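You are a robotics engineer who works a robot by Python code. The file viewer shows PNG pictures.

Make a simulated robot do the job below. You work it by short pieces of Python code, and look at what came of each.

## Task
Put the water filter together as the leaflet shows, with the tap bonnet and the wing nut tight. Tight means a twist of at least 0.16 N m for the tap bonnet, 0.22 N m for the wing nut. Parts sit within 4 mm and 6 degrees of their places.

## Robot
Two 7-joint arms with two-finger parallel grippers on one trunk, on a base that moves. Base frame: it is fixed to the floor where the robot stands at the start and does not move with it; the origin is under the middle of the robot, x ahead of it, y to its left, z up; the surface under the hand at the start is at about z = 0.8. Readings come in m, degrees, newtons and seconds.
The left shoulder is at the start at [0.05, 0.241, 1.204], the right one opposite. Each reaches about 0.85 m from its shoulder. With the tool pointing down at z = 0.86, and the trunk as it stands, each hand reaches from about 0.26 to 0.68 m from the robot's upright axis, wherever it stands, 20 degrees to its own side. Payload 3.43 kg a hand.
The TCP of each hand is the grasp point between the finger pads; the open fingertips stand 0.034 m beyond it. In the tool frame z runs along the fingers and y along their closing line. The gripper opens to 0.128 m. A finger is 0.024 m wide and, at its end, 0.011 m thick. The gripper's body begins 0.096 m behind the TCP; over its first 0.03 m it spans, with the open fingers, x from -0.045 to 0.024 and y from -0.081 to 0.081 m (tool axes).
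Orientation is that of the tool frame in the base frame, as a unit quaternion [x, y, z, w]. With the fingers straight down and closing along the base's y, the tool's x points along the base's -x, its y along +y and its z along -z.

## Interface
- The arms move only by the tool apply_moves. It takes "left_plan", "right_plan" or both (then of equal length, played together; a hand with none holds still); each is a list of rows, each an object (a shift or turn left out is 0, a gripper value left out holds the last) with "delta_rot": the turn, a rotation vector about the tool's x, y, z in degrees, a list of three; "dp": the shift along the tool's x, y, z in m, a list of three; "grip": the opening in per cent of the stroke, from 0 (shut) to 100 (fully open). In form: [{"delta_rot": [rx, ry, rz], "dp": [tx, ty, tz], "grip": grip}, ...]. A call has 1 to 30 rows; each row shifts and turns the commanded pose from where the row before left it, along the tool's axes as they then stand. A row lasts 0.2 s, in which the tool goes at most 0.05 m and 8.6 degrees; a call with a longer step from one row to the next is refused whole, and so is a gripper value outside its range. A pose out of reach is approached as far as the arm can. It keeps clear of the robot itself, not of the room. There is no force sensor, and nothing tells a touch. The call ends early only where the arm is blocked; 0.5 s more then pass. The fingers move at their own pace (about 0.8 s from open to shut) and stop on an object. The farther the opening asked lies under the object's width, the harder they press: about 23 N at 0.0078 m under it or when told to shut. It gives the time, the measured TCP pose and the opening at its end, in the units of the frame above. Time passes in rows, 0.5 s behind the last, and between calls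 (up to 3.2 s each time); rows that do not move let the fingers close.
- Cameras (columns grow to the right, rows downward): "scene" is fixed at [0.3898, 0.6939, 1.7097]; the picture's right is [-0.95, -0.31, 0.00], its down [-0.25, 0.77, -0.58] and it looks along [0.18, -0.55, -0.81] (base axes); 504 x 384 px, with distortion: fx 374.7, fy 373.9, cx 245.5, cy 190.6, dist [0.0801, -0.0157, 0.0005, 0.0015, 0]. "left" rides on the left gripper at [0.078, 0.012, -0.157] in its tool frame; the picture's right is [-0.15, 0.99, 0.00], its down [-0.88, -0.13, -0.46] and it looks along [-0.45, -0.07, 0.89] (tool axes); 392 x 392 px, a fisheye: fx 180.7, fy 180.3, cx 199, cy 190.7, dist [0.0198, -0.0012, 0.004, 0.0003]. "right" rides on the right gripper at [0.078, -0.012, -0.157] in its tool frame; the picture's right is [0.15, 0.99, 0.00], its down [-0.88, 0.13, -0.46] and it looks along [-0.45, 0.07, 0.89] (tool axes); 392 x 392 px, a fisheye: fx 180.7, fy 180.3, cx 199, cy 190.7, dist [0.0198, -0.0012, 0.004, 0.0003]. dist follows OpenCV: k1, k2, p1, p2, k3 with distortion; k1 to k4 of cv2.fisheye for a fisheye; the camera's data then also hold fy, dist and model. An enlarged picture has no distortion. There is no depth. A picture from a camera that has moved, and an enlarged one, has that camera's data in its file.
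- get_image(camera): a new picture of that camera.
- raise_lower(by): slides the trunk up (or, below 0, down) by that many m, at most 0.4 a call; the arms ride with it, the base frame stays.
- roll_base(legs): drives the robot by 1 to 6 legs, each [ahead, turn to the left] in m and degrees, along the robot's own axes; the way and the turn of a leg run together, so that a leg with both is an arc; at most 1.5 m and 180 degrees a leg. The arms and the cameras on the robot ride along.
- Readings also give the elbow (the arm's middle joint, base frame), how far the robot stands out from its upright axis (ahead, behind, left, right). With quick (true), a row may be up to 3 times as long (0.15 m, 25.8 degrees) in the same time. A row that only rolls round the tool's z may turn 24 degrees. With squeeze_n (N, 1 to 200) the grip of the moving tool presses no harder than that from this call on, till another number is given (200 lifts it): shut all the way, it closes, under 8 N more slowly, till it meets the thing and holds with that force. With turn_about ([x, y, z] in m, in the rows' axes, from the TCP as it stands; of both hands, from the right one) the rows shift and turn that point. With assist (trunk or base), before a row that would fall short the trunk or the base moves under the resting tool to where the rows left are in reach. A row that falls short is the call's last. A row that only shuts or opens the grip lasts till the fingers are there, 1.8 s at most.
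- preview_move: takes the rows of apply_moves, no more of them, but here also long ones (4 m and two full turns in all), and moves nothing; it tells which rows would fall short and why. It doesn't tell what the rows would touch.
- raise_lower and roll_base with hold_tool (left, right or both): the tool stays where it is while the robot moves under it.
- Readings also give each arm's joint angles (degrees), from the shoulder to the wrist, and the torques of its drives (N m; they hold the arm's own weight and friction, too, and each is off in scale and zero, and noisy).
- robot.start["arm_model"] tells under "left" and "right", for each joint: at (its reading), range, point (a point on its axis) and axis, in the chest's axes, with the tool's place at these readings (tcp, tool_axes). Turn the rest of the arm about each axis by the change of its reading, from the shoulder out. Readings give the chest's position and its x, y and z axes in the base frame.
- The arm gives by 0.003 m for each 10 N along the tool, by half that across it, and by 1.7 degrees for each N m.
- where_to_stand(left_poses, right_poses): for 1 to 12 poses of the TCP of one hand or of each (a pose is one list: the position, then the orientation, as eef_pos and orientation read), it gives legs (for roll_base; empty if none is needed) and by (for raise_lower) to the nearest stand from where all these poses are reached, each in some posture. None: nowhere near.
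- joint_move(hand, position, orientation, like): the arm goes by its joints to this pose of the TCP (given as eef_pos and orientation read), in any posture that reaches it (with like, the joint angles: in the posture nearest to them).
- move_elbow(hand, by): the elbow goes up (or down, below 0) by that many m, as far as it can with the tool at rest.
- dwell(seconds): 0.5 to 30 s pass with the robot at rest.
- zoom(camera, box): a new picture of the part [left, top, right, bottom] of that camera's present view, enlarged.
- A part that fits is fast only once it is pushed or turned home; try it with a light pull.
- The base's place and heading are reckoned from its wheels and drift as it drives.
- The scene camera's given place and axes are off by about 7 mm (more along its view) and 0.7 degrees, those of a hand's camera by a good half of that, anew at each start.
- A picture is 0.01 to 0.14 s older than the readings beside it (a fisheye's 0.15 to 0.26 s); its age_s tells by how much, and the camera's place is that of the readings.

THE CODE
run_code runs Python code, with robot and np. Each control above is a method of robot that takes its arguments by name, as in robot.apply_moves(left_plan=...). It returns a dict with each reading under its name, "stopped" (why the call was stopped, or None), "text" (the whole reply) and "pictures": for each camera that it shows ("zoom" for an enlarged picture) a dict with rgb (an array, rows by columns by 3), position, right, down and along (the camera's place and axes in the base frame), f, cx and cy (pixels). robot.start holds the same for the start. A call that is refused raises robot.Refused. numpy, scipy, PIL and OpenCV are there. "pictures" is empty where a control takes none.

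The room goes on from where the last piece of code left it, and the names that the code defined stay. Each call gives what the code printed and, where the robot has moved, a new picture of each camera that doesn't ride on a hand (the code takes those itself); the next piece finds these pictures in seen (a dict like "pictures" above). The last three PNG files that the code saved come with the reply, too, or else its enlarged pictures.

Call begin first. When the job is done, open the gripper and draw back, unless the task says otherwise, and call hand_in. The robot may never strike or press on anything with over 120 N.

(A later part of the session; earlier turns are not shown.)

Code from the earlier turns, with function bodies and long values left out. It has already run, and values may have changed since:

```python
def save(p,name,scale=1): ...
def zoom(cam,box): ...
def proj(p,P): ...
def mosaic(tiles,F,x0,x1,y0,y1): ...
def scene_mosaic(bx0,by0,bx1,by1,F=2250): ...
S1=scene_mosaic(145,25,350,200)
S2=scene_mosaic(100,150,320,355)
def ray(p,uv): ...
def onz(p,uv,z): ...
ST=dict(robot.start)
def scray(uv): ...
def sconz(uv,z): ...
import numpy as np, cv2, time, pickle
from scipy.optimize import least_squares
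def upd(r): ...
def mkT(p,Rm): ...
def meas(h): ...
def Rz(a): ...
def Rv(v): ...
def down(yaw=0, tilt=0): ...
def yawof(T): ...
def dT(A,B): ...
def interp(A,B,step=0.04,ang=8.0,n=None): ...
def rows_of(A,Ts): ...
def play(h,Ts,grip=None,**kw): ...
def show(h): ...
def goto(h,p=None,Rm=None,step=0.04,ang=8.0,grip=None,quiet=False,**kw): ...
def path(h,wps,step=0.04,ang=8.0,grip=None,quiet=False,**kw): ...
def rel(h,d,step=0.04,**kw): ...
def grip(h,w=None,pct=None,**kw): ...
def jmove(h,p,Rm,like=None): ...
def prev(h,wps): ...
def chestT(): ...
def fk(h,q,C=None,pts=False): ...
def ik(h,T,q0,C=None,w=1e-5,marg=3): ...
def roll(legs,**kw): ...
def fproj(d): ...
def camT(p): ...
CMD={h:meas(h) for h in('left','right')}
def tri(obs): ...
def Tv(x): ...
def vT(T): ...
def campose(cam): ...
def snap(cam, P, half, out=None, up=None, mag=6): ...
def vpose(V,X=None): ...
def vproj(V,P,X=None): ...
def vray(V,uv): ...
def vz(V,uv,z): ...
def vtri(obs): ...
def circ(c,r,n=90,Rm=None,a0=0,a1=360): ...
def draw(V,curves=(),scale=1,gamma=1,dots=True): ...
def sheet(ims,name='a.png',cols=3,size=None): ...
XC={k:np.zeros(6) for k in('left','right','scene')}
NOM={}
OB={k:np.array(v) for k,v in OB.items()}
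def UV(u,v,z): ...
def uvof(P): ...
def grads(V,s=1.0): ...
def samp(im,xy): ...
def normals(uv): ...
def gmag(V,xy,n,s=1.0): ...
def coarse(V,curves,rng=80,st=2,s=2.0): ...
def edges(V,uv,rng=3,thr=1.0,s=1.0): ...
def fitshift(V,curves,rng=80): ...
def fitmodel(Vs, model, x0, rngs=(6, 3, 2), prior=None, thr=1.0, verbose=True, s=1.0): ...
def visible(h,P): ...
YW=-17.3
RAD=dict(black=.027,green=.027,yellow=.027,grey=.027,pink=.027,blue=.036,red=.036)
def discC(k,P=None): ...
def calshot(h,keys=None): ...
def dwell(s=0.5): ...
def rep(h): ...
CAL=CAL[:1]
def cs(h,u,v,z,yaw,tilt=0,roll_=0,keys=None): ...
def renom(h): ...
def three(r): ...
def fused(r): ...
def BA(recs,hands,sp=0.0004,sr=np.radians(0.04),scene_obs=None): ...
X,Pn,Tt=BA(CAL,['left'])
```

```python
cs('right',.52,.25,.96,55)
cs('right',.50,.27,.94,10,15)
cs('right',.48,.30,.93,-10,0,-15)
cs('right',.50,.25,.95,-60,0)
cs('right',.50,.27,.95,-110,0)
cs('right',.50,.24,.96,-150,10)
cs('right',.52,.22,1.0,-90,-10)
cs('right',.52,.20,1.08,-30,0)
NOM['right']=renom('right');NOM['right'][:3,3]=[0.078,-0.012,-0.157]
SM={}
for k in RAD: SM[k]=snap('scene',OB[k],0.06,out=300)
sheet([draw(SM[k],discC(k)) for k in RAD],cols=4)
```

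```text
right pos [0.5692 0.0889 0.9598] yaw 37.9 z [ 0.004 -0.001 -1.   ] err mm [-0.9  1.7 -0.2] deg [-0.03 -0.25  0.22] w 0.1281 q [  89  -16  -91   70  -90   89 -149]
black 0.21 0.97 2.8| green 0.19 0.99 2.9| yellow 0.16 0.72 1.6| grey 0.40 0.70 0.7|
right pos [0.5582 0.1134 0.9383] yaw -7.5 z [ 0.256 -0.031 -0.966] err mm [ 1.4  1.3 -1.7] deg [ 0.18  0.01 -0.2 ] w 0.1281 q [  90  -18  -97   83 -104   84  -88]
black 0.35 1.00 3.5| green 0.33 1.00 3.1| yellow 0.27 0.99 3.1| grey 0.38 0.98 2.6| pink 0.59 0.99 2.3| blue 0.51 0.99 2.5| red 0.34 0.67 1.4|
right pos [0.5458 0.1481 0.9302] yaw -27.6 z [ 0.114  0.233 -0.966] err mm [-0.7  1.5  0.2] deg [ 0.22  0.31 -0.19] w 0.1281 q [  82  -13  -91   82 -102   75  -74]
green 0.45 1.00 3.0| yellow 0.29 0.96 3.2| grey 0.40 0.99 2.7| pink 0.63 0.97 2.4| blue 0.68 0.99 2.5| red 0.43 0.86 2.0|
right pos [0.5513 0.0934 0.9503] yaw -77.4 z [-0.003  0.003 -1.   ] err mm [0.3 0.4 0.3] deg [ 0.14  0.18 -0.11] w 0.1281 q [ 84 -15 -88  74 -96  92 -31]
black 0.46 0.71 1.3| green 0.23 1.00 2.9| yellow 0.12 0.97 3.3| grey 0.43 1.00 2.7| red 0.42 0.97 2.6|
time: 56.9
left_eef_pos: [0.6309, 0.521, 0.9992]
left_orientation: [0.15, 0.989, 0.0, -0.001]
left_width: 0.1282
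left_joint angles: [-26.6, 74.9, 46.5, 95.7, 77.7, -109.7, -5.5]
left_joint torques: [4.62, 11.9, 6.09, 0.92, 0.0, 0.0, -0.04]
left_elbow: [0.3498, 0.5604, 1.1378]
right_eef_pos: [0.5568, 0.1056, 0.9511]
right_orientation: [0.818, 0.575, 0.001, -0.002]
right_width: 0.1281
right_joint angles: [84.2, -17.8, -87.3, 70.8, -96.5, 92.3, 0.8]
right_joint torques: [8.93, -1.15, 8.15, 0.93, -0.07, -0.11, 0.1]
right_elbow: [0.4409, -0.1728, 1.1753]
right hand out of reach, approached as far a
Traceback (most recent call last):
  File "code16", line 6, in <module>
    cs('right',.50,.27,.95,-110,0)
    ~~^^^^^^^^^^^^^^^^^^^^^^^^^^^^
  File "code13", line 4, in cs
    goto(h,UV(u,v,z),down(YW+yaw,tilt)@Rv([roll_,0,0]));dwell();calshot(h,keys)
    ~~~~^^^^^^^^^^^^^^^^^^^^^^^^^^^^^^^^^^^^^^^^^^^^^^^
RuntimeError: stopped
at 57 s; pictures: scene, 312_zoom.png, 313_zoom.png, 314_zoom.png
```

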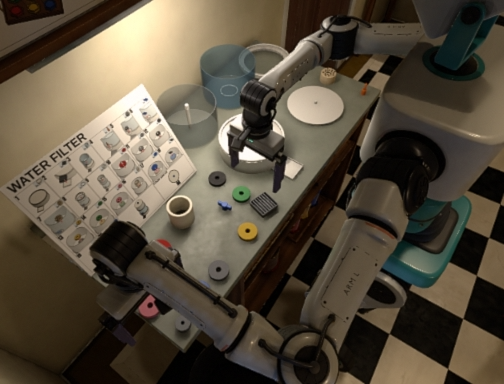

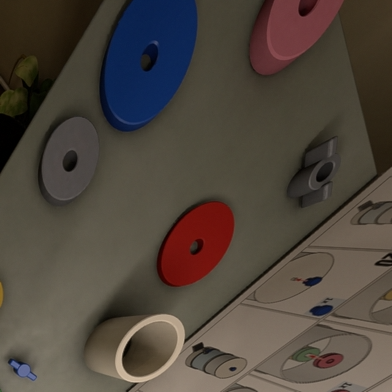

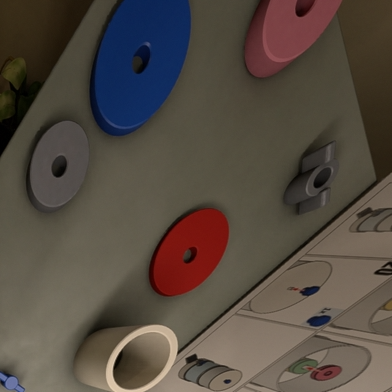

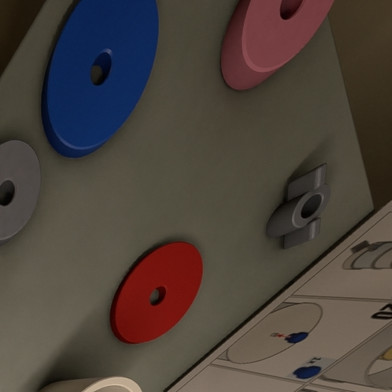

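```python
cs('right',.50,.18,.96,-110,0)
cs('right',.52,.16,.98,-150,0)
cs('right',.52,.15,1.0,-80,15)
cs('right',.52,.16,1.08,-30,0)
NOM['right']=renom('right');NOM['right'][:3,3]=[0.078,-0.012,-0.157]
X,Pn,Tt=BA(CAL,['left','right'])
for r,T in zip(CAL,Tt):
    m,c,f=three(r);print(r['h'],*[a.round(2) for b in(m,c,f,r['cmd']) for a in dT(T,b)[:1]],dT(T,c)[1].round(2))
SM={}
for k in RAD: SM[k]=snap('scene',OB[k],0.06,out=300)
sheet([draw(SM[k],discC(k)) for k in RAD],cols=4)
```

```text
right pos [0.5318 0.0264 0.9611] yaw -127.3 z [ 0.001 -0.002 -1.   ] err mm [1.2 0.3 1.1] deg [-0.1  -0.05  0.02] w 0.1281 q [ 84  -2 -86  91 -96  94  22]
black 0.25 1.00 3.2| green 0.14 1.00 2.5| yellow 0.47 1.00 3.2|
right pos [0.5414 0.0022 0.9795] yaw -167.7 z [ 0.003 -0.006 -1.   ] err mm [-2.4  1.1 -0.5] deg [-0.33 -0.15 -0.41] w 0.1281 q [ 84   1 -83  91 -96  98  60]
black 0.18 1.00 3.1| green 0.30 0.99 2.5| yellow 0.29 1.00 2.9| grey 0.40 0.97 2.2|
right pos [ 0.5376 -0.0081  0.9986] yaw -97.3 z [-0.029 -0.258 -0.966] err mm [-3.3  0.3 -1.4] deg [-0.08 -0.21  0.05] w 0.1281 q [ 97  -8 -94  83 -85 101 -10]
black 0.34 1.00 3.1| green 0.19 1.00 2.6|
right pos [0.5433 0.002  1.0793] yaw -47.0 z [ 0.001 -0.003 -1.   ] err mm [-0.5  0.9 -0.7] deg [-0.15 -0.06  0.27] w 0.1281 q [100   1 -81  88 -81 100 -62]
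black 0.33 0.96 2.9| green 0.23 0.97 2.8| yellow 0.37 0.99 3.3| grey 0.52 0.99 2.5| blue 0.53 0.96 2.3| red 0.42 0.98 2.6|
right [ 0.0779 -0.0121 -0.157  -0.3896 -0.3355  1.3957] [0.0014 0.001  0.001  0.0012 0.0005 0.0009]
px rms 0.30572060050312133 med 0.1606070498583705 96
left [-5.2048  1.501   4.3336] [ 0.1067 -0.3511 -0.0222] sd [0.3433 0.4651 0.6042] [0.0463 0.0554 0.0509]
right [ 5.6421  0.9507 -0.9275] [-0.0122 -0.1265 -0.0051] sd [0.3166 0.5402 0.6162] [0.0648 0.0475 0.0501]
black [0.6868 0.0681 0.8114]
blue [0.6054 0.4202 0.8073]
green [0.5986 0.0989 0.8114]
grey [0.5768 0.3446 0.8111]
pink [0.7009 0.4816 0.8112]
red [0.7486 0.3444 0.8065]
yellow [0.5412 0.2136 0.8112]
left [-0.11 -0.03 -0.87] [-0.97 -0.26 -1.28] [-0.55  0.08 -0.47] [-0.11 -0.03 -0.87] [-0.    0.02 -0.01]
left [ 0.55 -0.45 -0.61] [ 0.49 -0.22  0.11] [0.62 1.06 0.05] [ 0.81 -0.17 -0.71] [ 0.01 -0.01  0.04]
left [-0.19 -0.33 -0.57] [0.58 0.17 0.18] [-0.04 -0.41  0.95] [-0.79 -0.83  0.23] [-0.01  0.    0.02]
left [ 0.42  0.03 -0.16] [ 0.19 -0.11 -1.03] [0.25 0.22 0.4 ] [-0.66  0.29 -0.46] [ 0.   -0.01  0.  ]
left [ 1.5   0.38 -0.24] [ 0.92 -0.61  1.16] [0.07 0.19 1.13] [ 0.28 -0.28 -0.14] [-0.01 -0.01  0.03]
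left [-0.61 -1.04  0.02] [-0.44 -1.41  0.29] [-0.15  0.22  0.8 ] [-0.37 -0.92  0.72] [-0.01 -0.01 -0.03]
left [-0.24 -1.49  1.12] [ 0.22 -0.41 -1.37] [-1.1 -0.  -0.2] [ 0.5   0.03 -0.38] [-0.01  0.01  0.04]
left [-0.56 -0.33 -0.74] [-1.81 -1.71 -1.16] [0.83 0.5  0.24] [-0.4  -0.15 -0.64] [-0.   -0.   -0.07]
left [ 0.69 -0.05 -1.74] [-0.12 -0.91 -0.12] [0.92 0.7  0.45] [ 0.97 -0.71 -0.34] [ 0.   -0.01 -0.01]
left [ 1.13 -0.27 -0.56] [-0.58 -1.04 -0.56] [0.49 0.92 0.23] [-0.05 -0.51  0.04] [ 0.   -0.01  0.04]
left [ 0.45  1.36 -0.03] [ 0.14 -0.45 -0.73] [ 0.41  1.01 -0.27] [ 1.65 -2.64 -1.93] [ 0.02 -0.02 -0.07]
right [-0.18 -0.85  0.62] [-0.55  0.09 -0.09] [ 0.3   0.14 -0.15] [-0.18 -0.85  0.62] [ 0.01 -0.01  0.  ]
right [-0.49 -0.88  0.19] [-0.47 -0.1   0.94] [-0.05  0.46 -0.18] [ 1.33 -1.62 -2.31] [ 0.03  0.   -0.02]
right [-0.55 -0.22 -0.26] [-1.65  0.34  0.92] [ 0.26  0.19 -0.34] [ 0.07 -1.76 -0.26] [ 0.    0.01 -0.  ]
right [ 0.56 -0.18 -0.93] [-1.68  0.14  0.03] [-0.02 -0.02 -0.32] [-0.6  -1.46  0.77] [-0.01  0.02  0.01]
right [-1.01 -0.37  0.47] [-2.28 -0.18 -0.35] [ 0.38 -0.3  -0.26] [-0.33 -1.63  0.27] [-0.01  0.01 -0.  ]
right [-0.19  1.16  0.91] [-0.21  0.46  0.19] [0.4  0.21 0.41] [-0.49  0.46  0.81] [ 0.01 -0.    0.05]
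right [0.99 0.   0.01] [-1.81 -1.03  0.92] [ 0.13 -0.01  0.13] [-0.25 -0.32 -0.89] [-0.   -0.    0.02]
right [-0.03  0.66  0.94] [-2.29 -0.7   0.23] [ 0.08  0.2  -0.55] [ 2.51 -0.52  1.24] [ 0.01  0.02 -0.02]
right [-0.64  0.6  -0.08] [-1.04 -0.07 -0.26] [ 0.85 -0.58  0.07] [2.48 0.26 1.62] [-0.01 -0.   -0.01]
right [ 0.42  0.28 -0.11] [-1.39 -0.32 -1.37] [ 0.92 -0.83  0.13] [ 1.16 -0.2   0.79] [-0.04  0.01 -0.02]
at 66 s; pictures: scene, a.png
```

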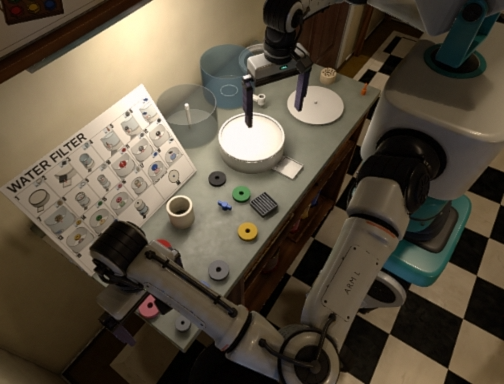

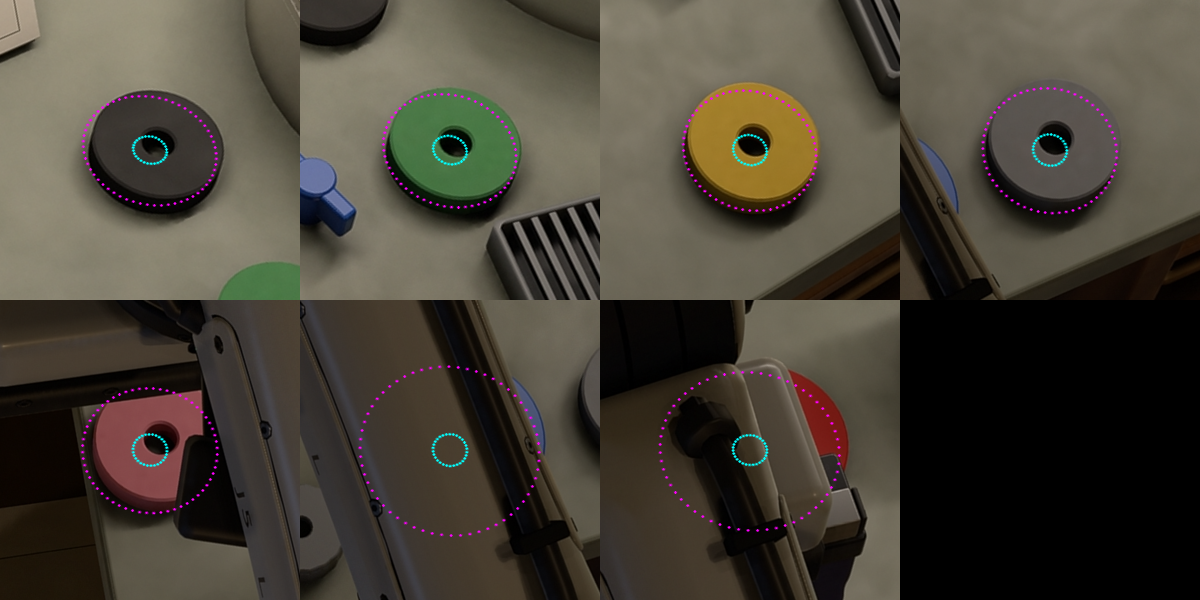

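```python
XC.update(X);OB.update(Pn)
lib=r'''
_snap0=snap
def toolnow(h,Tn=None):
    if Tn is None: Tn=camT(robot.get_image(camera=h)['pictures'][h])
    return fused(dict(h=h,Tn=Tn,meas=meas(h),q=ST[h+'_joint angles'],C=chestT()))
def snap(cam,P,half,out=None,up=None,mag=6):
    V=_snap0(cam,P,half,out,up,mag)
    if cam!='scene':
        V['tool']=toolnow(cam,V['Tn']);V['Tn']=V['tool']@NOM[cam];V['cmd']=CMD[cam].copy()
    return V
def vray(V,uv):
    Rm,o=vpose(V);xy=(np.asarray(uv,float)-V['c'])/V['F'];d=Rm@np.r_[xy,1.];return o,d/np.linalg.norm(d)
def mview(S): return dict(rgb=S['rgb'],cam='scene',Tn=camT(S),Rr=np.eye(3),F=S['f'],c=np.array([S['cx'],S['cy']]))
'''
open('lib4.py','w').write(lib);exec(lib)
VS1=mview(S1);VS2=mview(S2)
SCO=[]
for k in RAD:
    sh,kk,res,fr,sco=fitshift(VS2,discC(k),30);print(k,sh,res,fr,sco);SCO.append((VS2,OB[k].copy(),vproj(VS2,OB[k])+sh))
def calscene():
    def f(x): return np.r_[np.concatenate([(vproj(V,P,{'scene':x})-uv)/0.4 for V,P,uv in SCO]),x[:3]/0.01,x[3:]/0.015]
    s=least_squares(f,XC['scene'],x_scale=1e-3);print(s.x,s.fun.round(1),np.sqrt(np.diag(np.linalg.inv(s.jac.T@s.jac))));XC['scene']=s.x
calscene()
A1=snap('right',[0.625,-0.08,0.85],0.13,out=900);A2=snap('right',[0.492,-0.045,0.805],0.05,out=450);A3=snap('right',[0.526,0.113,0.81],0.05,out=450)
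sheet([A1],'a.png');sheet([A2,A3],'b.png')
```

```text
black [ 2.6658 -7.48  ] 0.08727592231449127 0.9777777777777777 3.4593545510923693
green [ 1.0108 -7.647 ] 0.1246813634574545 1.0 3.449922035692222
yellow [-0.6086 -9.81  ] 0.12576629231543168 0.9888888888888889 3.531165594504303
grey [ -0.3141 -13.4145] 0.37199040445833415 0.9777777777777777 2.7346138391692785
pink [  3.7077 -18.5853] 0.38864105499821433 1.0 2.985189816245179
blue [  0.5411 -16.0848] 0.39567139991962086 1.0 3.01899420618157
red [  4.1505 -13.5948] 0.31718328077087277 1.0 3.1552394914539006
[ 0.0022  0.0009 -0.0096 -0.0024 -0.0023 -0.0043] [ 0.1  0.1 -0.2 -0.  -0.3 -0.   0.3 -0.1 -0.2  0.3 -0.   0.1  0.3 -0.4  0.2  0.1 -1.  -0.2 -0.2 -0.3] [0.0022 0.0018 0.0005 0.0017 0.002  0.0011]
at 66 s; pictures: a.png, b.png
```

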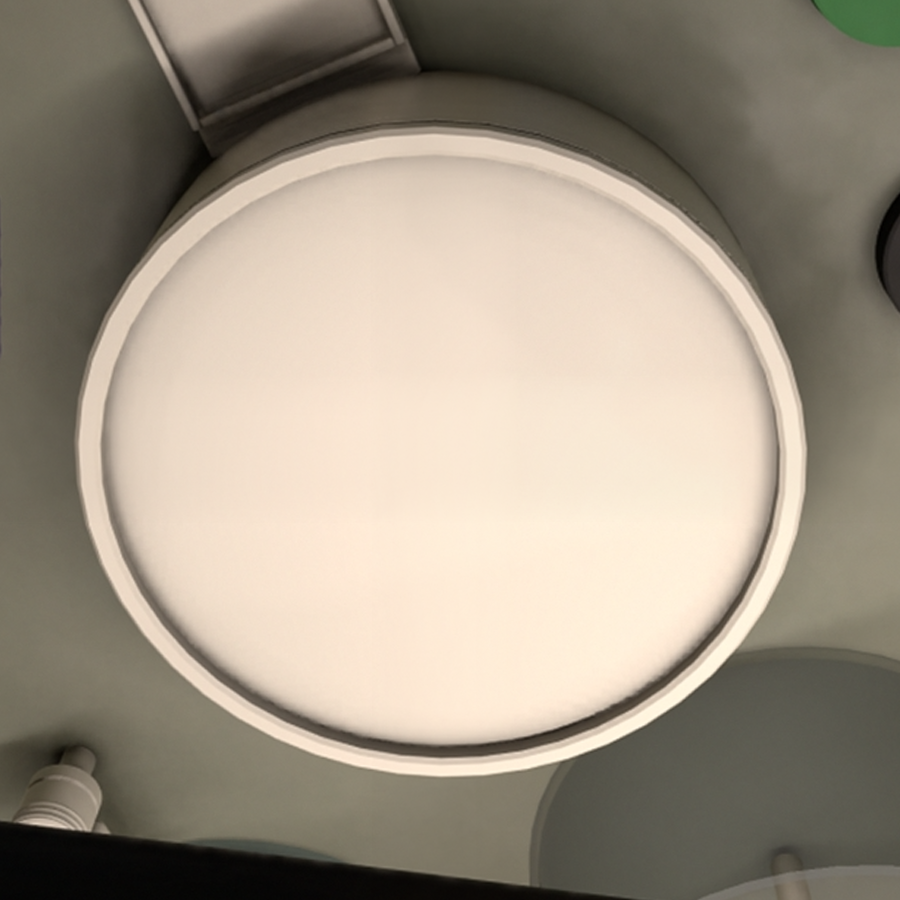

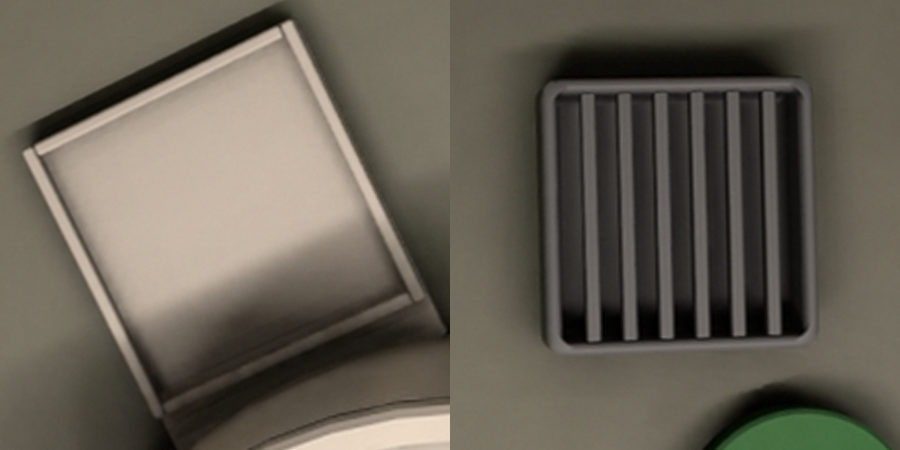

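```python
def seg(a,b,n=20,m=0.08):
    t=np.linspace(m,1-m,n)[:,None];return np.asarray(a)*(1-t)+np.asarray(b)*t
def rect(c,a,b,yaw,n=20,m=0.1,Rm=None):
    Rm=Rz(yaw) if Rm is None else Rm
    P=np.array([[a,b,0],[-a,b,0],[-a,-b,0],[a,-b,0]])/2@Rm.T+np.asarray(c)
    return [seg(P[i],P[(i+1)%4],n,m) for i in range(4)]
B1=snap('scene',[0.625,-0.08,0.85],0.13,out=620);B2=snap('scene',[0.492,-0.045,0.805],0.05,out=450);B3=snap('scene',[0.526,0.113,0.81],0.05,out=450)
print(vtri([(A1,(442,452)),(VS1,(641,675))]))
c=vtri([(A1,(442,452)),(VS1,(641,675))])[0]
m=lambda x,V:[circ(x[:3],x[3]),circ(x[:3],x[4])]
xs=fitmodel([A1,B1,VS1],m,np.r_[c,.0975,.091],rngs=(10,5,3,2))
sheet([draw(A1,m(xs,0)),draw(B1,m(xs,0),1.45)],'a.png')
sheet([B2,B3],'b.png')
```

```text
(array([ 0.6223, -0.0793,  0.8623]), array([2.15, 2.15]))
  fit [ 0.6247 -0.0834  0.8582  0.0976  0.0964] res [['1.22/62', '1.22/38'], ['0.94/68', '0.83/71'], ['0.85/71', '1.00/82']]
at 66 s; pictures: a.png, b.png
```

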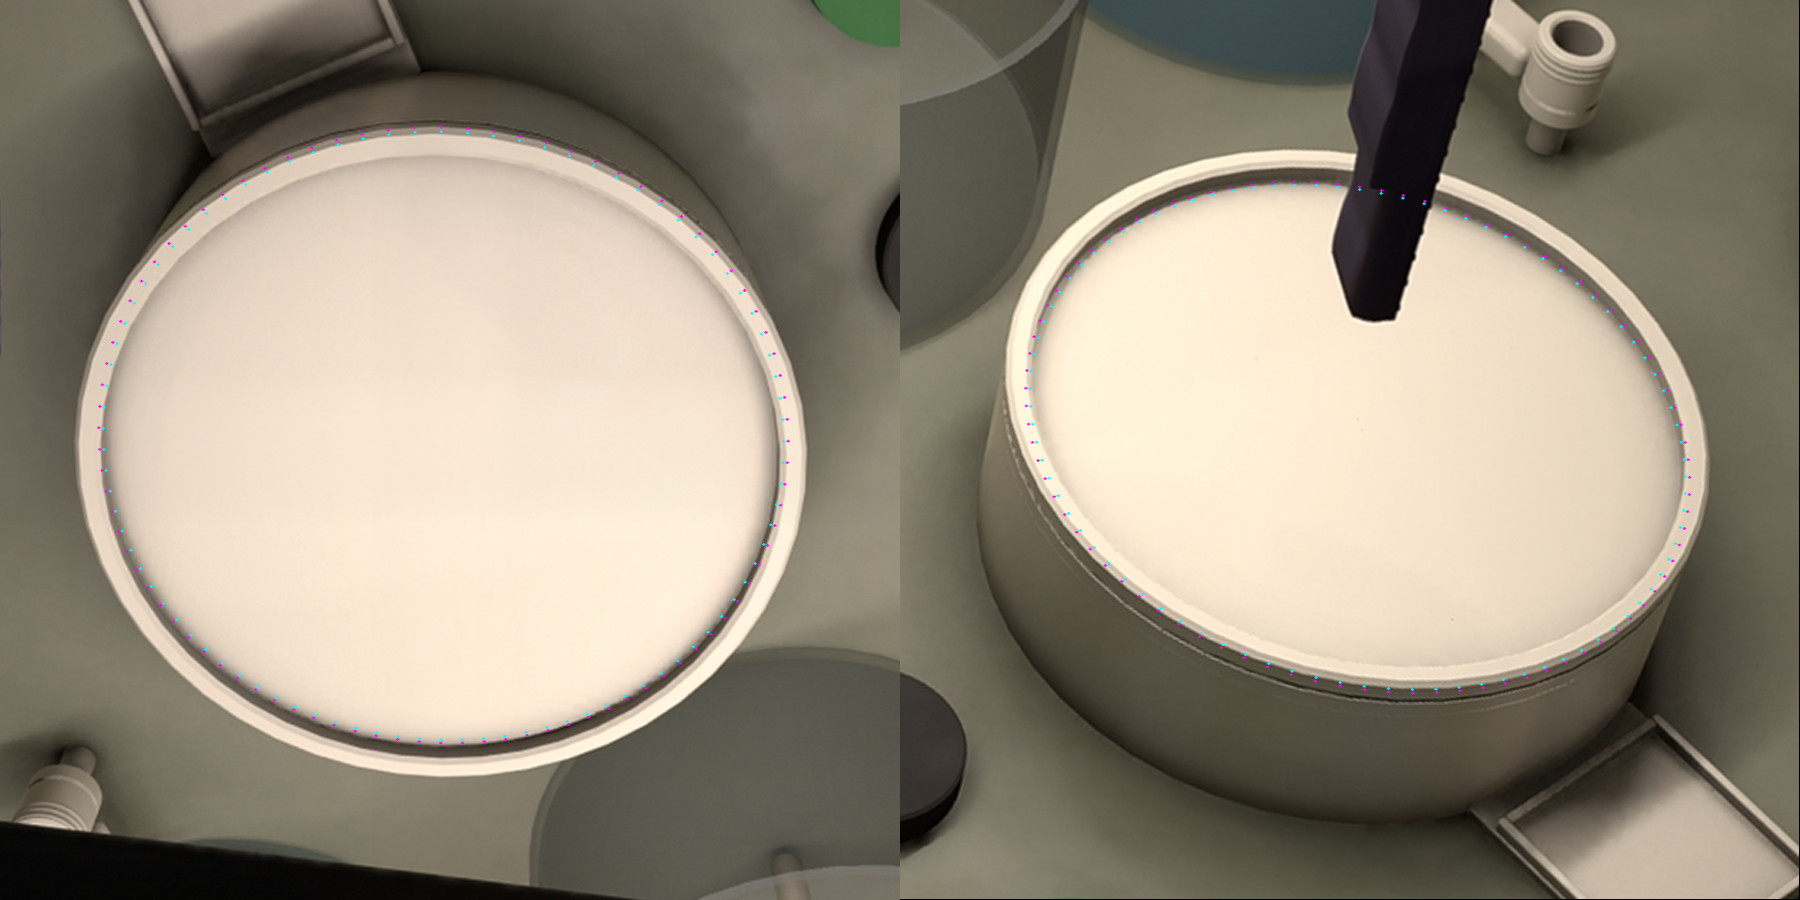

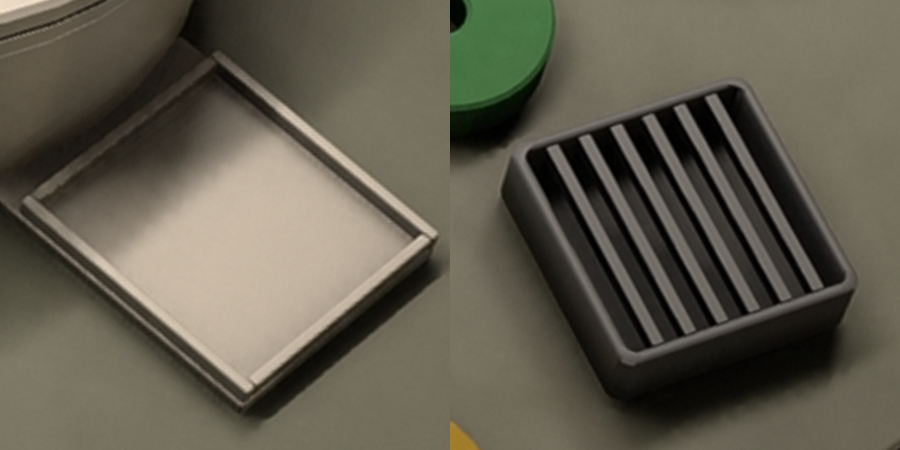

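```python
def fitpts(obs,model,x0,prior=None):
    # obs: list of (V, curve index, [uv...])
    def f(x):
        o=[]
        for V,i,pts in obs:
            uv=vproj(V,model(x,V)[i]);n=normals(uv)
            for p in pts:
                k=np.linalg.norm(uv-p,axis=1).argmin();o.append((np.array(p)-uv[k])@n[k])
        return np.r_[o,prior(x)] if prior else np.array(o)
    s=least_squares(f,x0,x_scale='jac');print('  pts',s.x,'rms %.2f'%np.sqrt((s.fun**2).mean()));return s.x
def sc_(pts,s,ox=0,oy=0): return [((p[0]-ox+.5)/s-.5,(p[1]-oy+.5)/s-.5) for p in pts]
m=lambda x,V:[circ(x[:3],x[3]),circ(x[:3],x[4])]
x=fitpts([(A1,0,[(77,445),(805,460),(442,776),(440,127)]),(B1,0,sc_([(1006,355),(1707,465),(1290,150),(1420,686)],1.45,900))],m,np.r_[c,.1,.094])
xs=fitmodel([A1,B1,VS1],m,np.r_[x[:4],x[3]-.007],rngs=(3,2,2))
# tray corners (outer, top of rim)
tc=[vtri([(A2,a),(B2,b)]) for a,b in [((24,152),(437,236)),((294,20),(247,397)),((423,297),(21,202)),((156,416),(220,52))]]
for t in tc: print(t)
gc=[vtri([(A3,(a[0]-450,a[1])),(B3,(b[0]-450,b[1]))]) for a,b in [((588,95),(815,288)),((769,92),(656,343)),((775,334),(553,147)),((594,340),(712,97))]]
for t in gc: print(t)
sheet([draw(A1,m(xs,0)),draw(B1,m(xs,0),1.45)],'a.png')
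```

```text
pts [ 0.6278 -0.0867  0.8621  0.1029  0.094 ] rms 0.51
  fit [ 0.6278 -0.087   0.8615  0.1033  0.096 ] res [['0.30/86', '0.26/90'], ['0.39/88', '0.50/85'], ['0.30/90', '0.42/90']]
(array([ 0.4497, -0.068 ,  0.8067]), array([0.4, 0.4]))
(array([ 0.4691, -0.0034,  0.8063]), array([0.75, 0.75]))
(array([ 0.5333, -0.0237,  0.8064]), array([0.14, 0.14]))
(array([ 0.5131, -0.0867,  0.8085]), array([0.5, 0.5]))
(array([0.4917, 0.1112, 0.8157]), array([0.17, 0.17]))
(array([0.5131, 0.1452, 0.8157]), array([0.31, 0.31]))
(array([0.5579, 0.1166, 0.8161]), array([0.6, 0.6]))
(array([0.5363, 0.0826, 0.816 ]), array([0.61, 0.61]))
at 66 s; pictures: a.png
```

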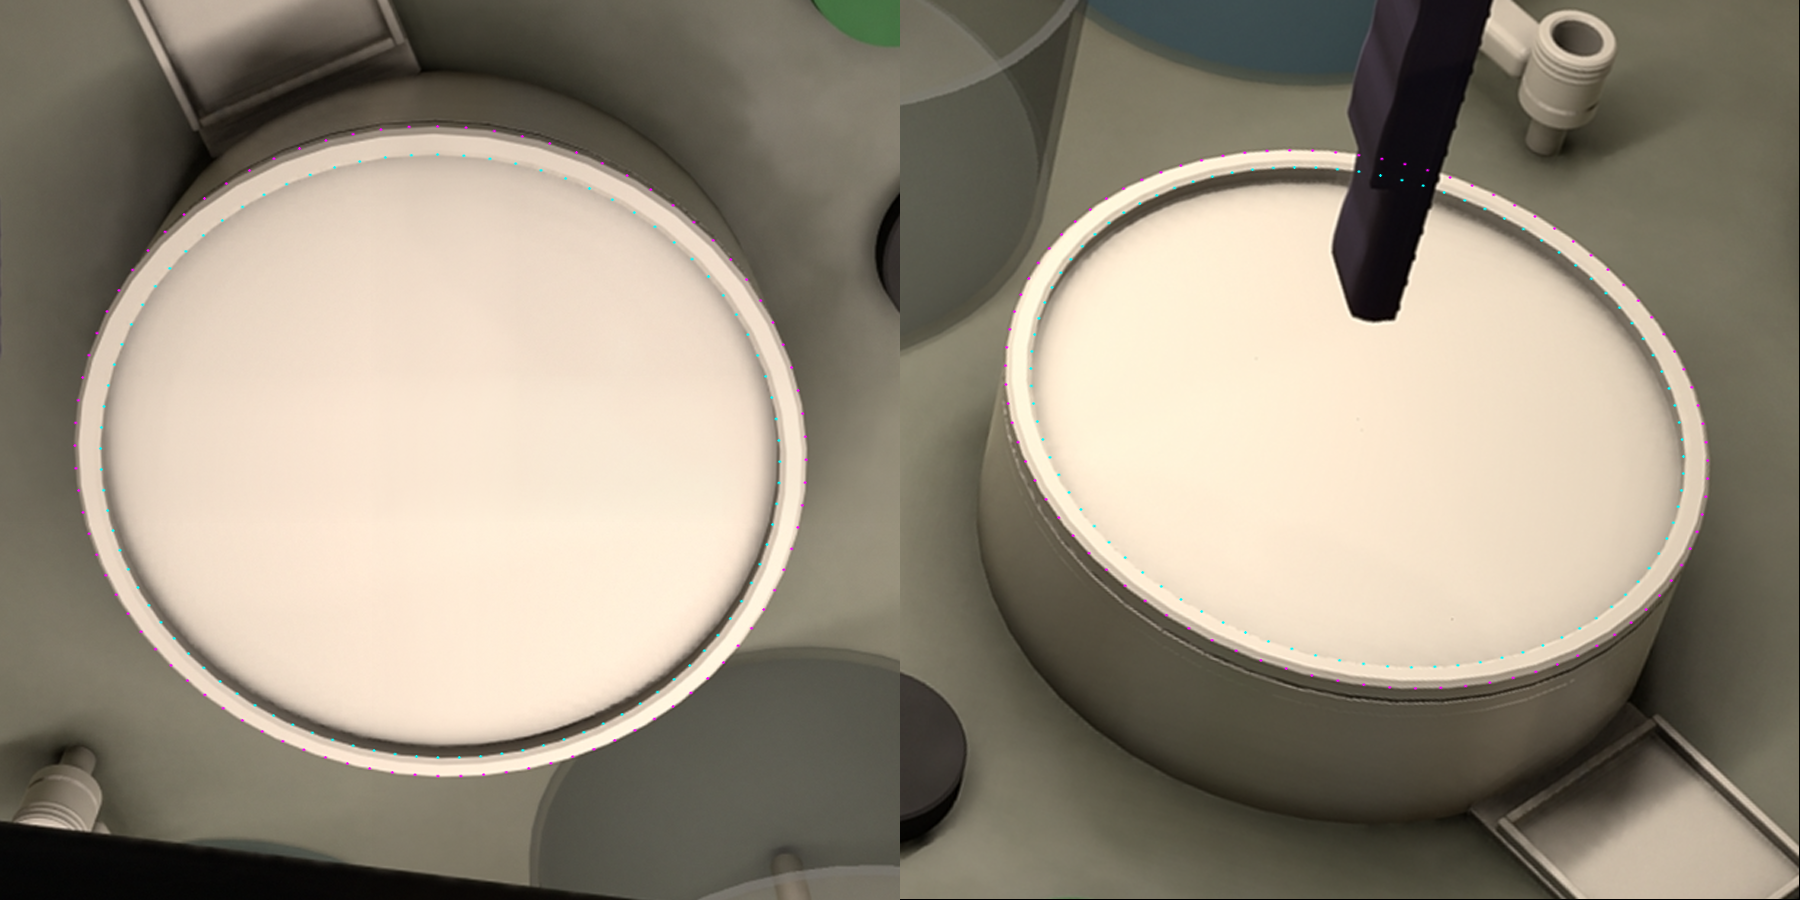

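```python
STAND=xs.copy()
mtray=lambda x,V:rect(x[:3],x[4],x[5],x[3])+rect(x[:3],x[4]-2*x[6],x[5]-2*x[6],x[3])
xt=fitmodel([A2,B2],mtray,[0.4913,-0.0455,0.8068,-16.9,.067,.067,.0025],rngs=(3,2,2))
def grateC(c,Rm,p=0.0081,w=0.0026,L=0.044):
    return [seg(c+Rm@[-L/2,(i-2.5)*p+s*w/2,0],c+Rm@[L/2,(i-2.5)*p+s*w/2,0],8,0) for i in range(6) for s in(-1,1)]
mgr=lambda x,V:grateC(x[:3],Rz(x[3]),x[4],x[5])+rect(x[:3],x[6],x[7],x[3],m=.15)
xg=fitmodel([A3,B3],mgr,[0.5248,0.1139,0.8159,-32.6,.0081,.0026,.06,.06],rngs=(3,2,2))
sheet([draw(A2,mtray(xt,0),1.5),draw(B2,mtray(xt,0),1.5),draw(A3,mgr(xg,0),1.5),draw(B3,mgr(xg,0),1.5)],'a.png',cols=2)
goto('right',UV(.62,-.10,1.05),down(YW,15));dwell()
TK1=snap('right',[0.785,-0.338,0.86],0.17,out=900)
sheet([TK1],'b.png')
```

```text
fit [  0.4913  -0.0454   0.8076 -16.9593   0.0674   0.0675   0.0026] res [['0.12/20', '0.31/20', '0.14/20', '0.67/20', '0.49/20', '1.48/20', '0.81/20', '0.22/20'], ['0.44/20', '0.45/20', '1.48/17', '0.12/20', '0.59/20', '0.40/20', '0.88/20', '1.13/20']]
  fit [  0.5247   0.114    0.8165 -32.3069   0.008    0.0029   0.0596   0.0588] res [['0.70/8', '0.41/8', '0.49/8', '0.36/8', '0.37/8', '0.30/8', '0.31/8', '0.22/8', '0.24/8', '0.28/8', '0.10/8', '0.14/8', '0.16/20', '0.37/20', '-', '0.16/20'], ['1.08/8', '0.12/8', '0.22/8', '0.22/8', '0.21/8', '0.17/8', '0.28/8', '0.26/8', '0.29/8', '0.29/8', '0.28/8', '0.06/8', '0.22/20', '1.62/20', '0.11/20', '0.24/16']]
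right pos [ 0.5601 -0.2768  1.0496] yaw -17.3 z [ 0.25  -0.082 -0.965] err mm [-3.4 -0.2 -0.4] deg [-0.3  -0.18 -0.02] w 0.1281 q [  94   46  -83  110  -98   92 -116]
at 68 s; pictures: scene, a.png, b.png
```

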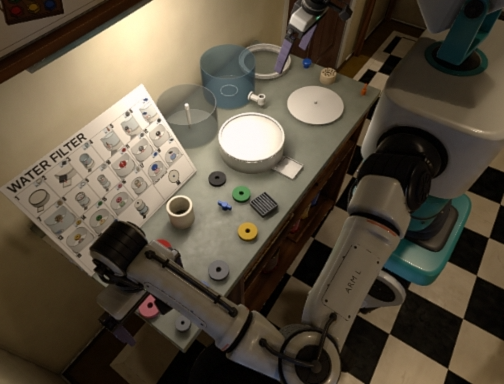

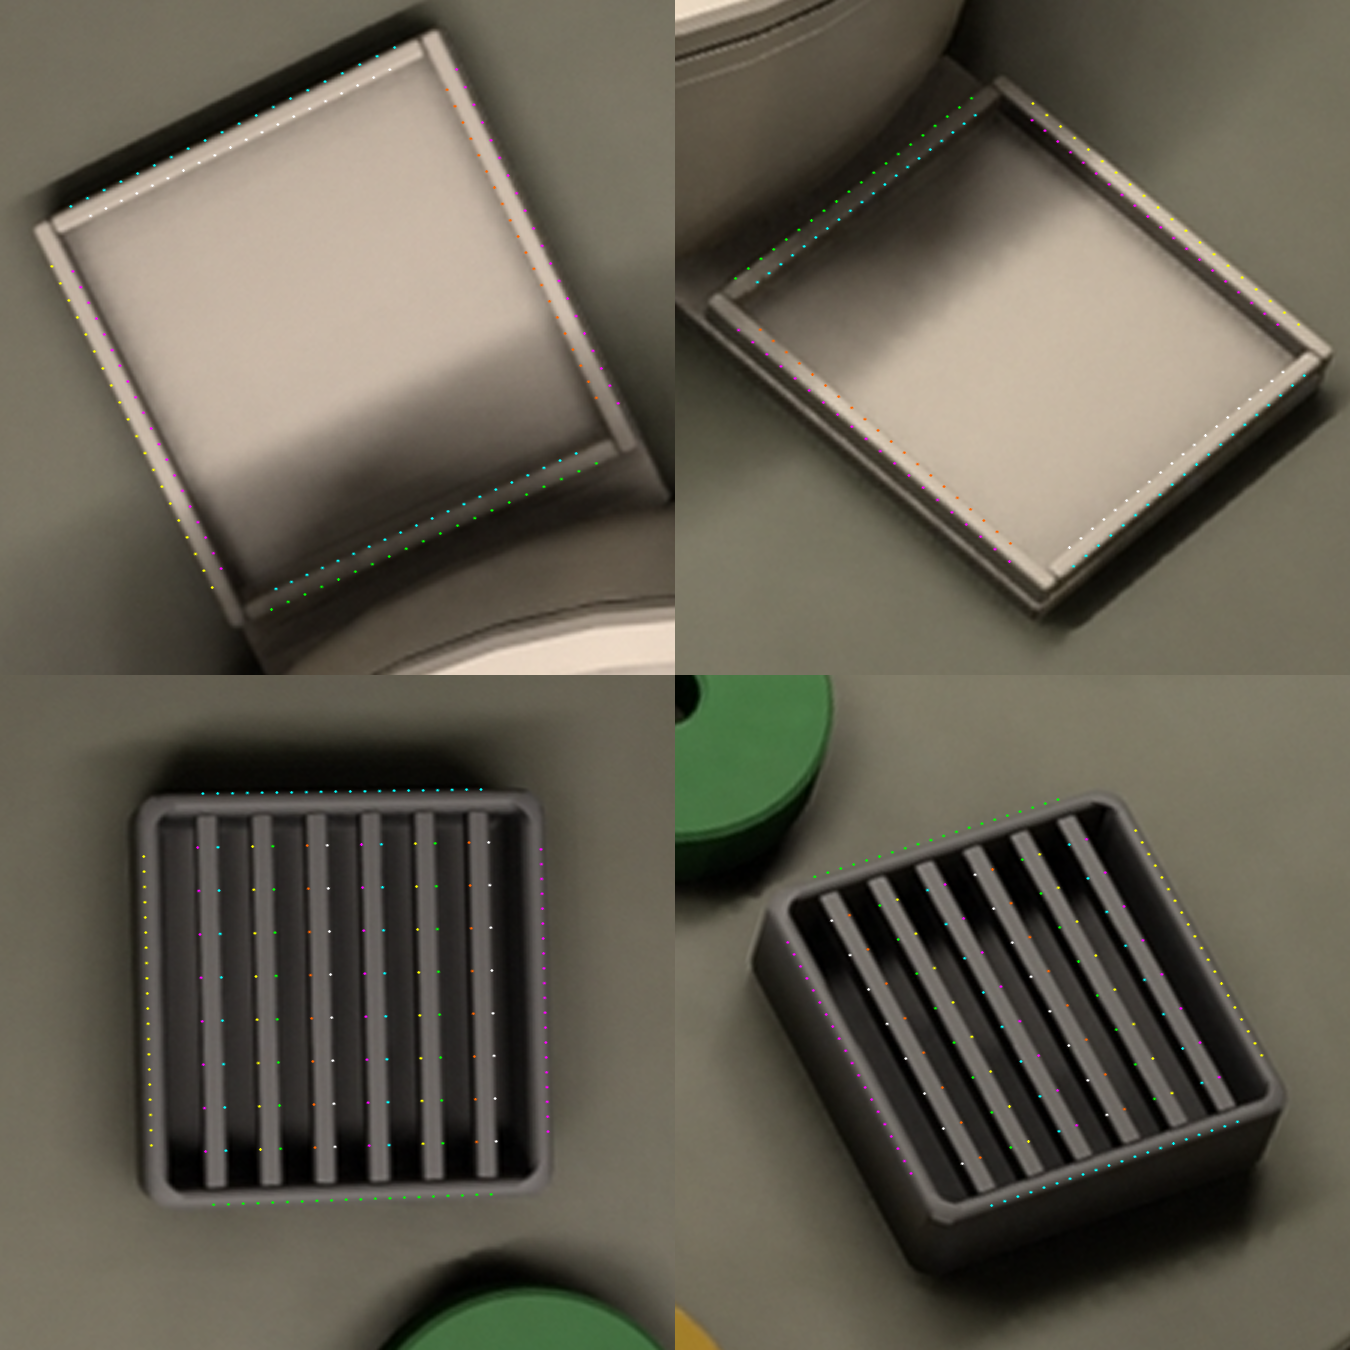

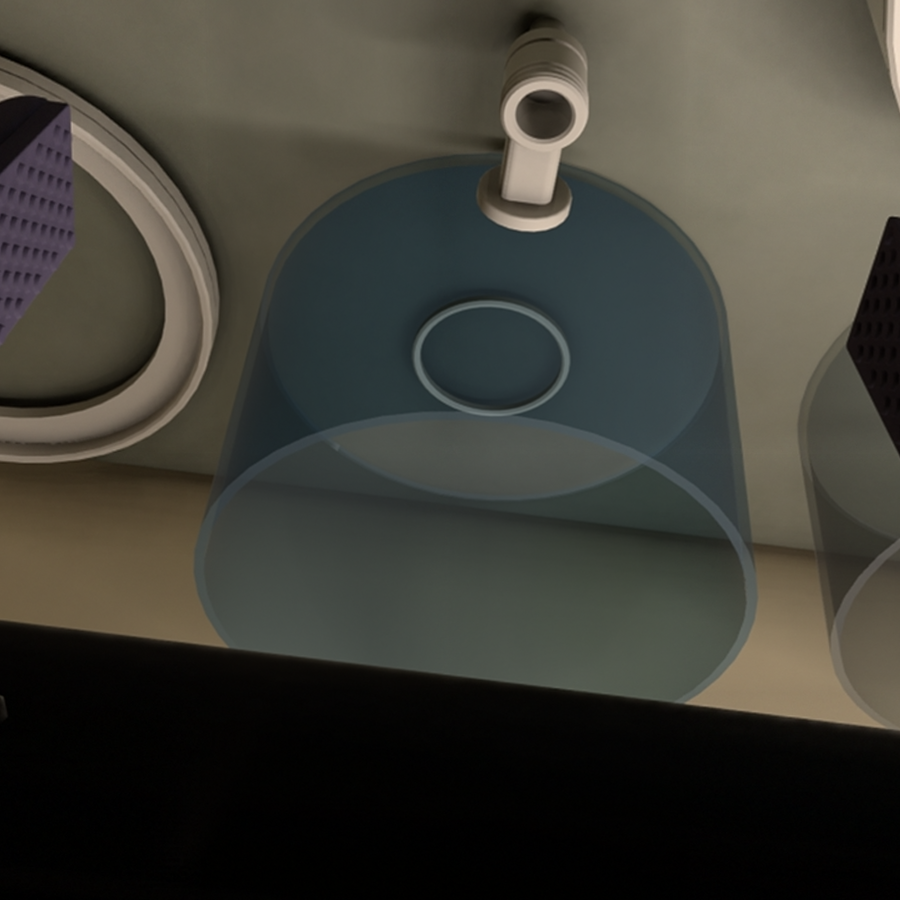

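```python
TRAY=xt.copy();GRATE=xg.copy()
mt=lambda x,V:[circ([x[0],x[1],x[2]],x[3]),circ([x[0],x[1],x[2]],x[4]),circ([x[0],x[1],x[5]],x[6],50),circ([x[0],x[1],x[5]],x[7],50)]
x=fitpts([(TK1,0,[(194,565),(757,590),(460,411)]),(TK1,1,[(204,565),(746,590),(460,418)]),(VS1,0,[(330,235),(664,225),(497,126),(497,331)]),(TK1,2,[(413,355),(571,362),(492,299),(492,417)]),(VS1,2,[(452,396),(557,396),(505,361),(505,433)]),(TK1,3,[(420,355),(564,362)])],mt,[.79,-.335,.92,.095,.092,.806,.03,.028])
xk=fitmodel([TK1,VS1],mt,x,rngs=(3,2,2),thr=0.5)
mtap=lambda x,V:[circ(x[:3],x[3],40),circ(x[:3],x[4],30)]
c,e=vtri([(TK1,(545,113)),(VS1,(700,431))]);print(c,e)
xp=fitmodel([TK1,VS1],mtap,np.r_[c,.0125,.008],rngs=(4,3,2))
print('tap dir',np.degrees(np.arctan2(*(xk[:2]-xp[:2])[::-1])),np.linalg.norm(xk[:2]-xp[:2]))
sheet([draw(TK1,mt(xk,0)+mtap(xp,0)),draw(VS1,mt(xk,0)+mtap(xp,0))[:900,:900]],'a.png')
RV={}
OB.update(stem=np.array([.328,-.475,.815]),stone=np.array([.465,-.505,.82]),knob=np.array([.556,-.56,.815]),lid=np.array([.475,-.36,.808]),ring=np.array([.714,-.53,.81]),upper=np.array([.85,-.113,.85]))
for k,hf in(('stem',.04),('stone',.04),('knob',.04),('lid',.04),('ring',.13),('upper',.15)): RV[k]=[snap('right',OB[k],hf,out=500,up=[0,0,1])]
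sheet([v[0] for v in RV.values()],'b.png')
```

```text
pts [ 0.7896 -0.3238  0.9312  0.0947  0.0914  0.8095  0.0323  0.0292] rms 0.96
  fit [ 0.7897 -0.324   0.9311  0.0949  0.0914  0.8092  0.0319  0.0288] res [['0.42/86', '0.35/85', '0.23/50', '0.21/50'], ['1.73/79', '1.53/69', '1.51/50', '1.56/50']]
[ 0.6532 -0.2823  0.8522] [0.94 0.94]
  fit [ 0.6537 -0.2828  0.8504  0.0129  0.0085] res [['0.39/36', '0.23/29'], ['1.08/40', '1.55/30']]
tap dir -16.869618459745883 0.1421528579844256
at 68 s; pictures: a.png, b.png
```

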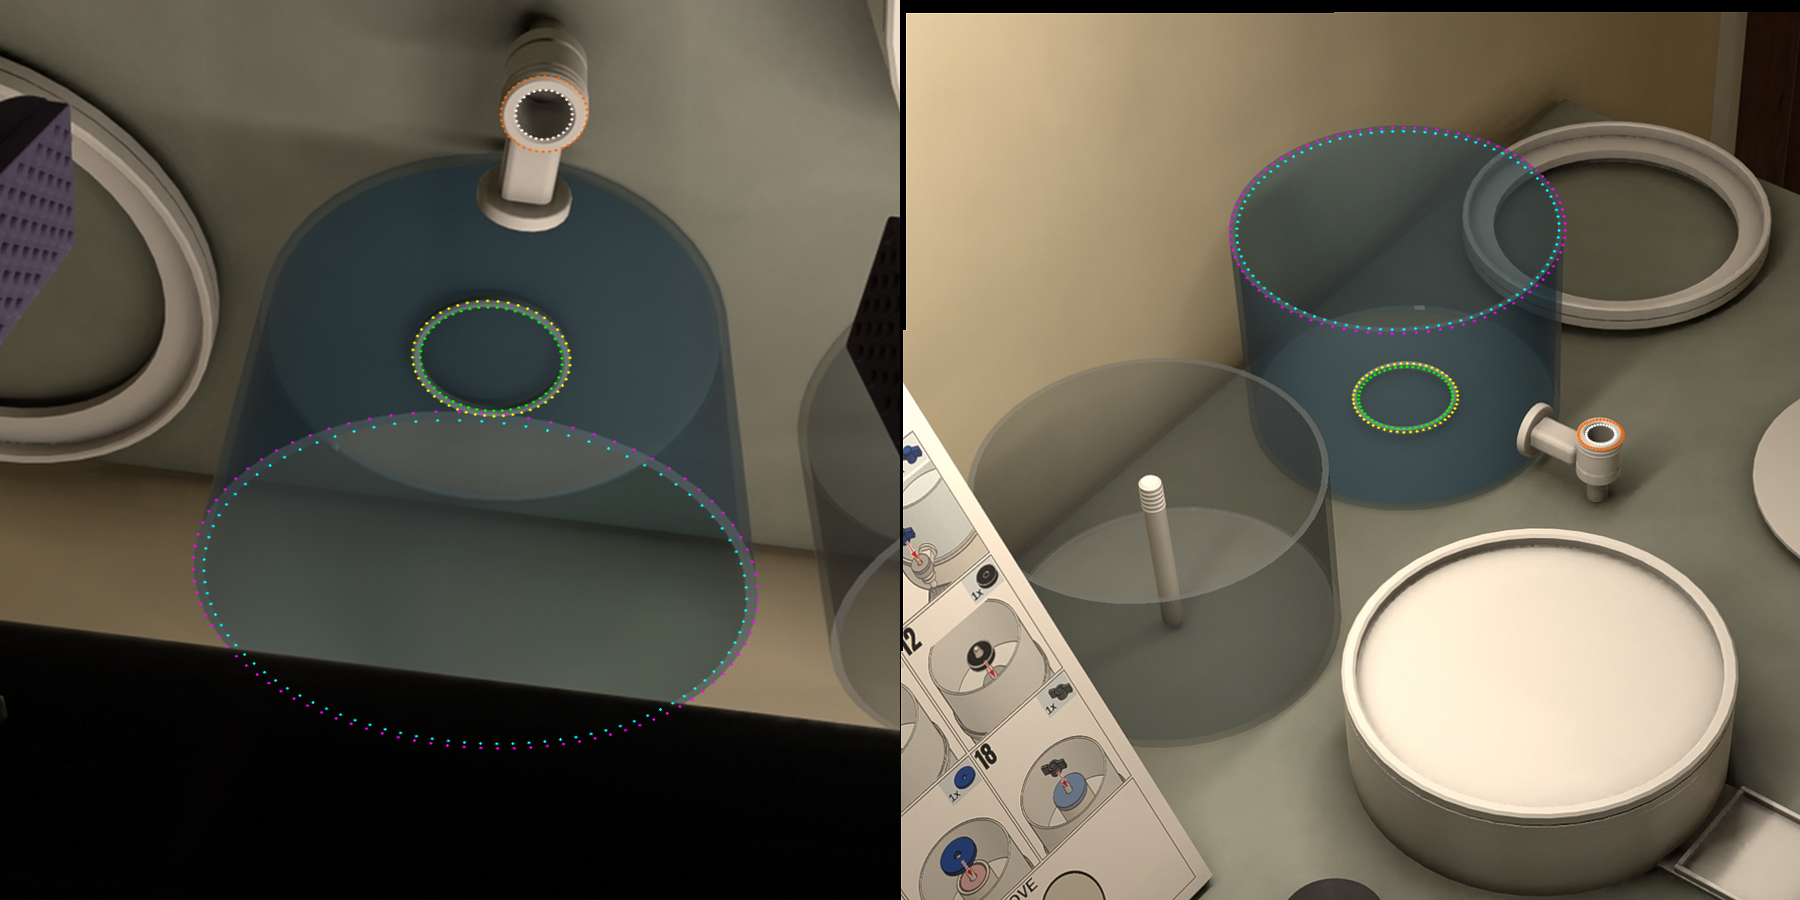

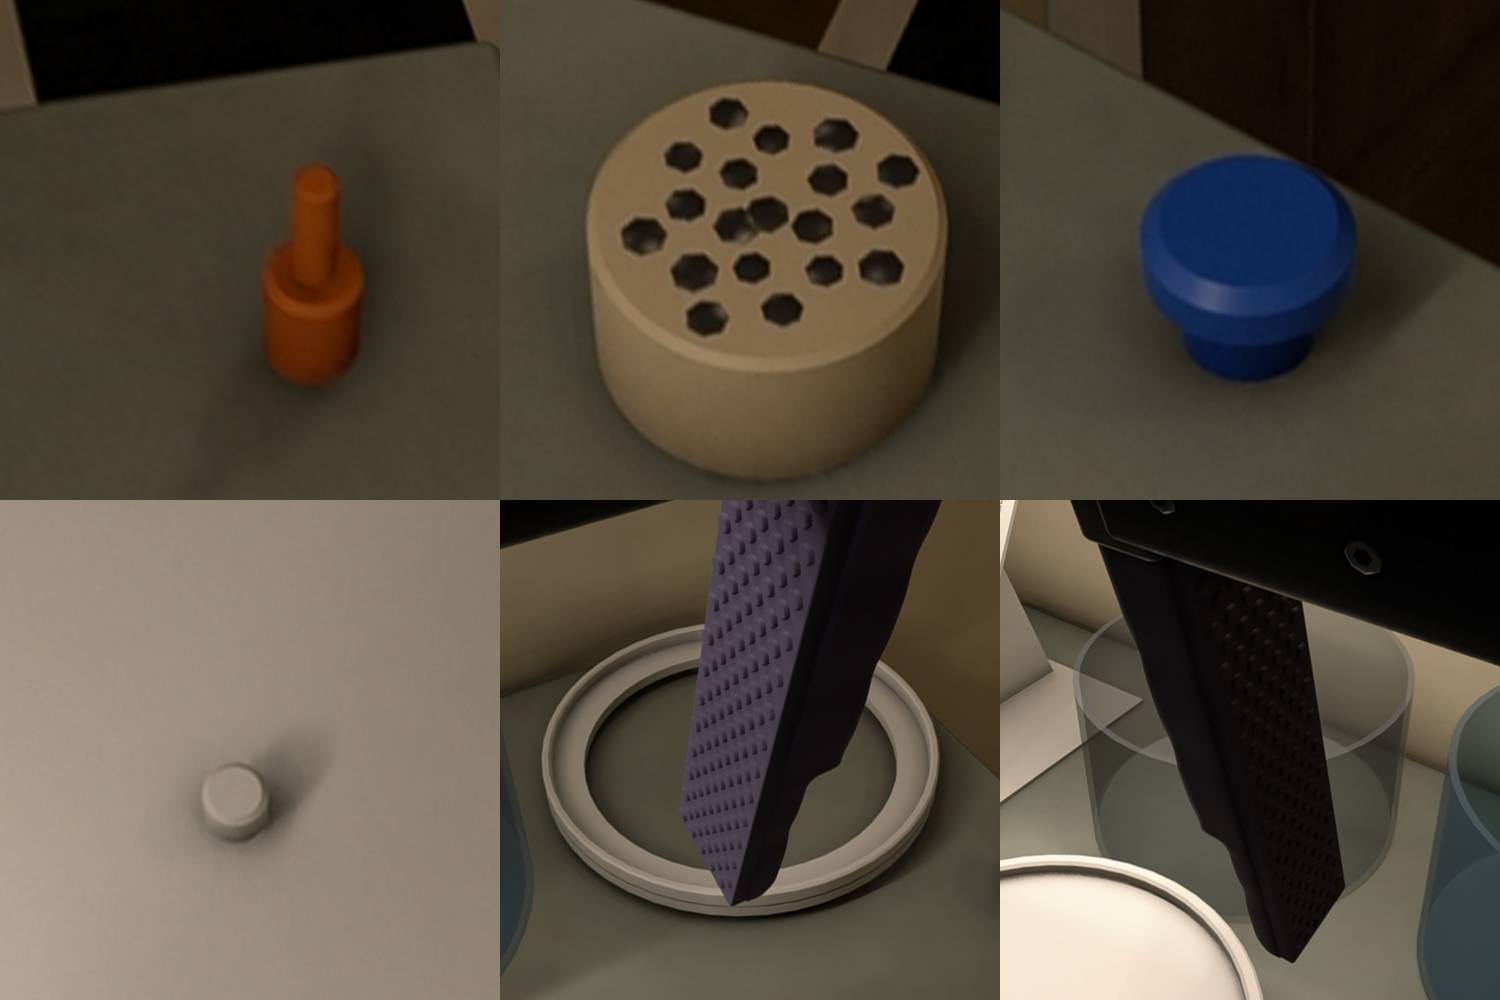

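```python
TANK=xk.copy();TAP=xp.copy()
def tips(h,T=None,w=None):
    T=toolnow(h) if T is None else T;w=ST[h+'_width'] if w is None else w
    f=lambda p:T[:3,:3]@np.array(p)+T[:3,3]
    return [np.vstack([seg(f([-.012,s*w/2,.034]),f([.012,s*w/2,.034]),9,0),seg(f([.012,s*w/2,.034]),f([.012,s*w/2,.0]),9,0),seg(f([-.012,s*w/2,.034]),f([-.012,s*w/2,.0]),9,0)]) for s in(-1,1)]
def tp(h,p): T=meas(h);return T[:3,:3]@np.array(p,float)+T[:3,3]
goto('left',[GRATE[0],GRATE[1],0.95],down(GRATE[3]),grip=62);dwell()
V=snap('left',tp('left',[0,0,.034]),0.06,out=900)
V2=snap('right',tp('left',[0,0,-.02]),0.12,out=900,up=[0,0,1])
sheet([draw(V,tips('left'),gamma=.6),draw(V2,tips('left'),gamma=.6)])
```

```text
left pos [0.5266 0.1133 0.954 ] yaw -31.9 z [ 0.002 -0.001 -1.   ] err mm [ 1.9 -0.7  4. ] deg [-0.03 -0.11  0.37] w 0.0796 q [-56 141  48 130 100 -60  64]
at 71 s; pictures: scene, a.png
```

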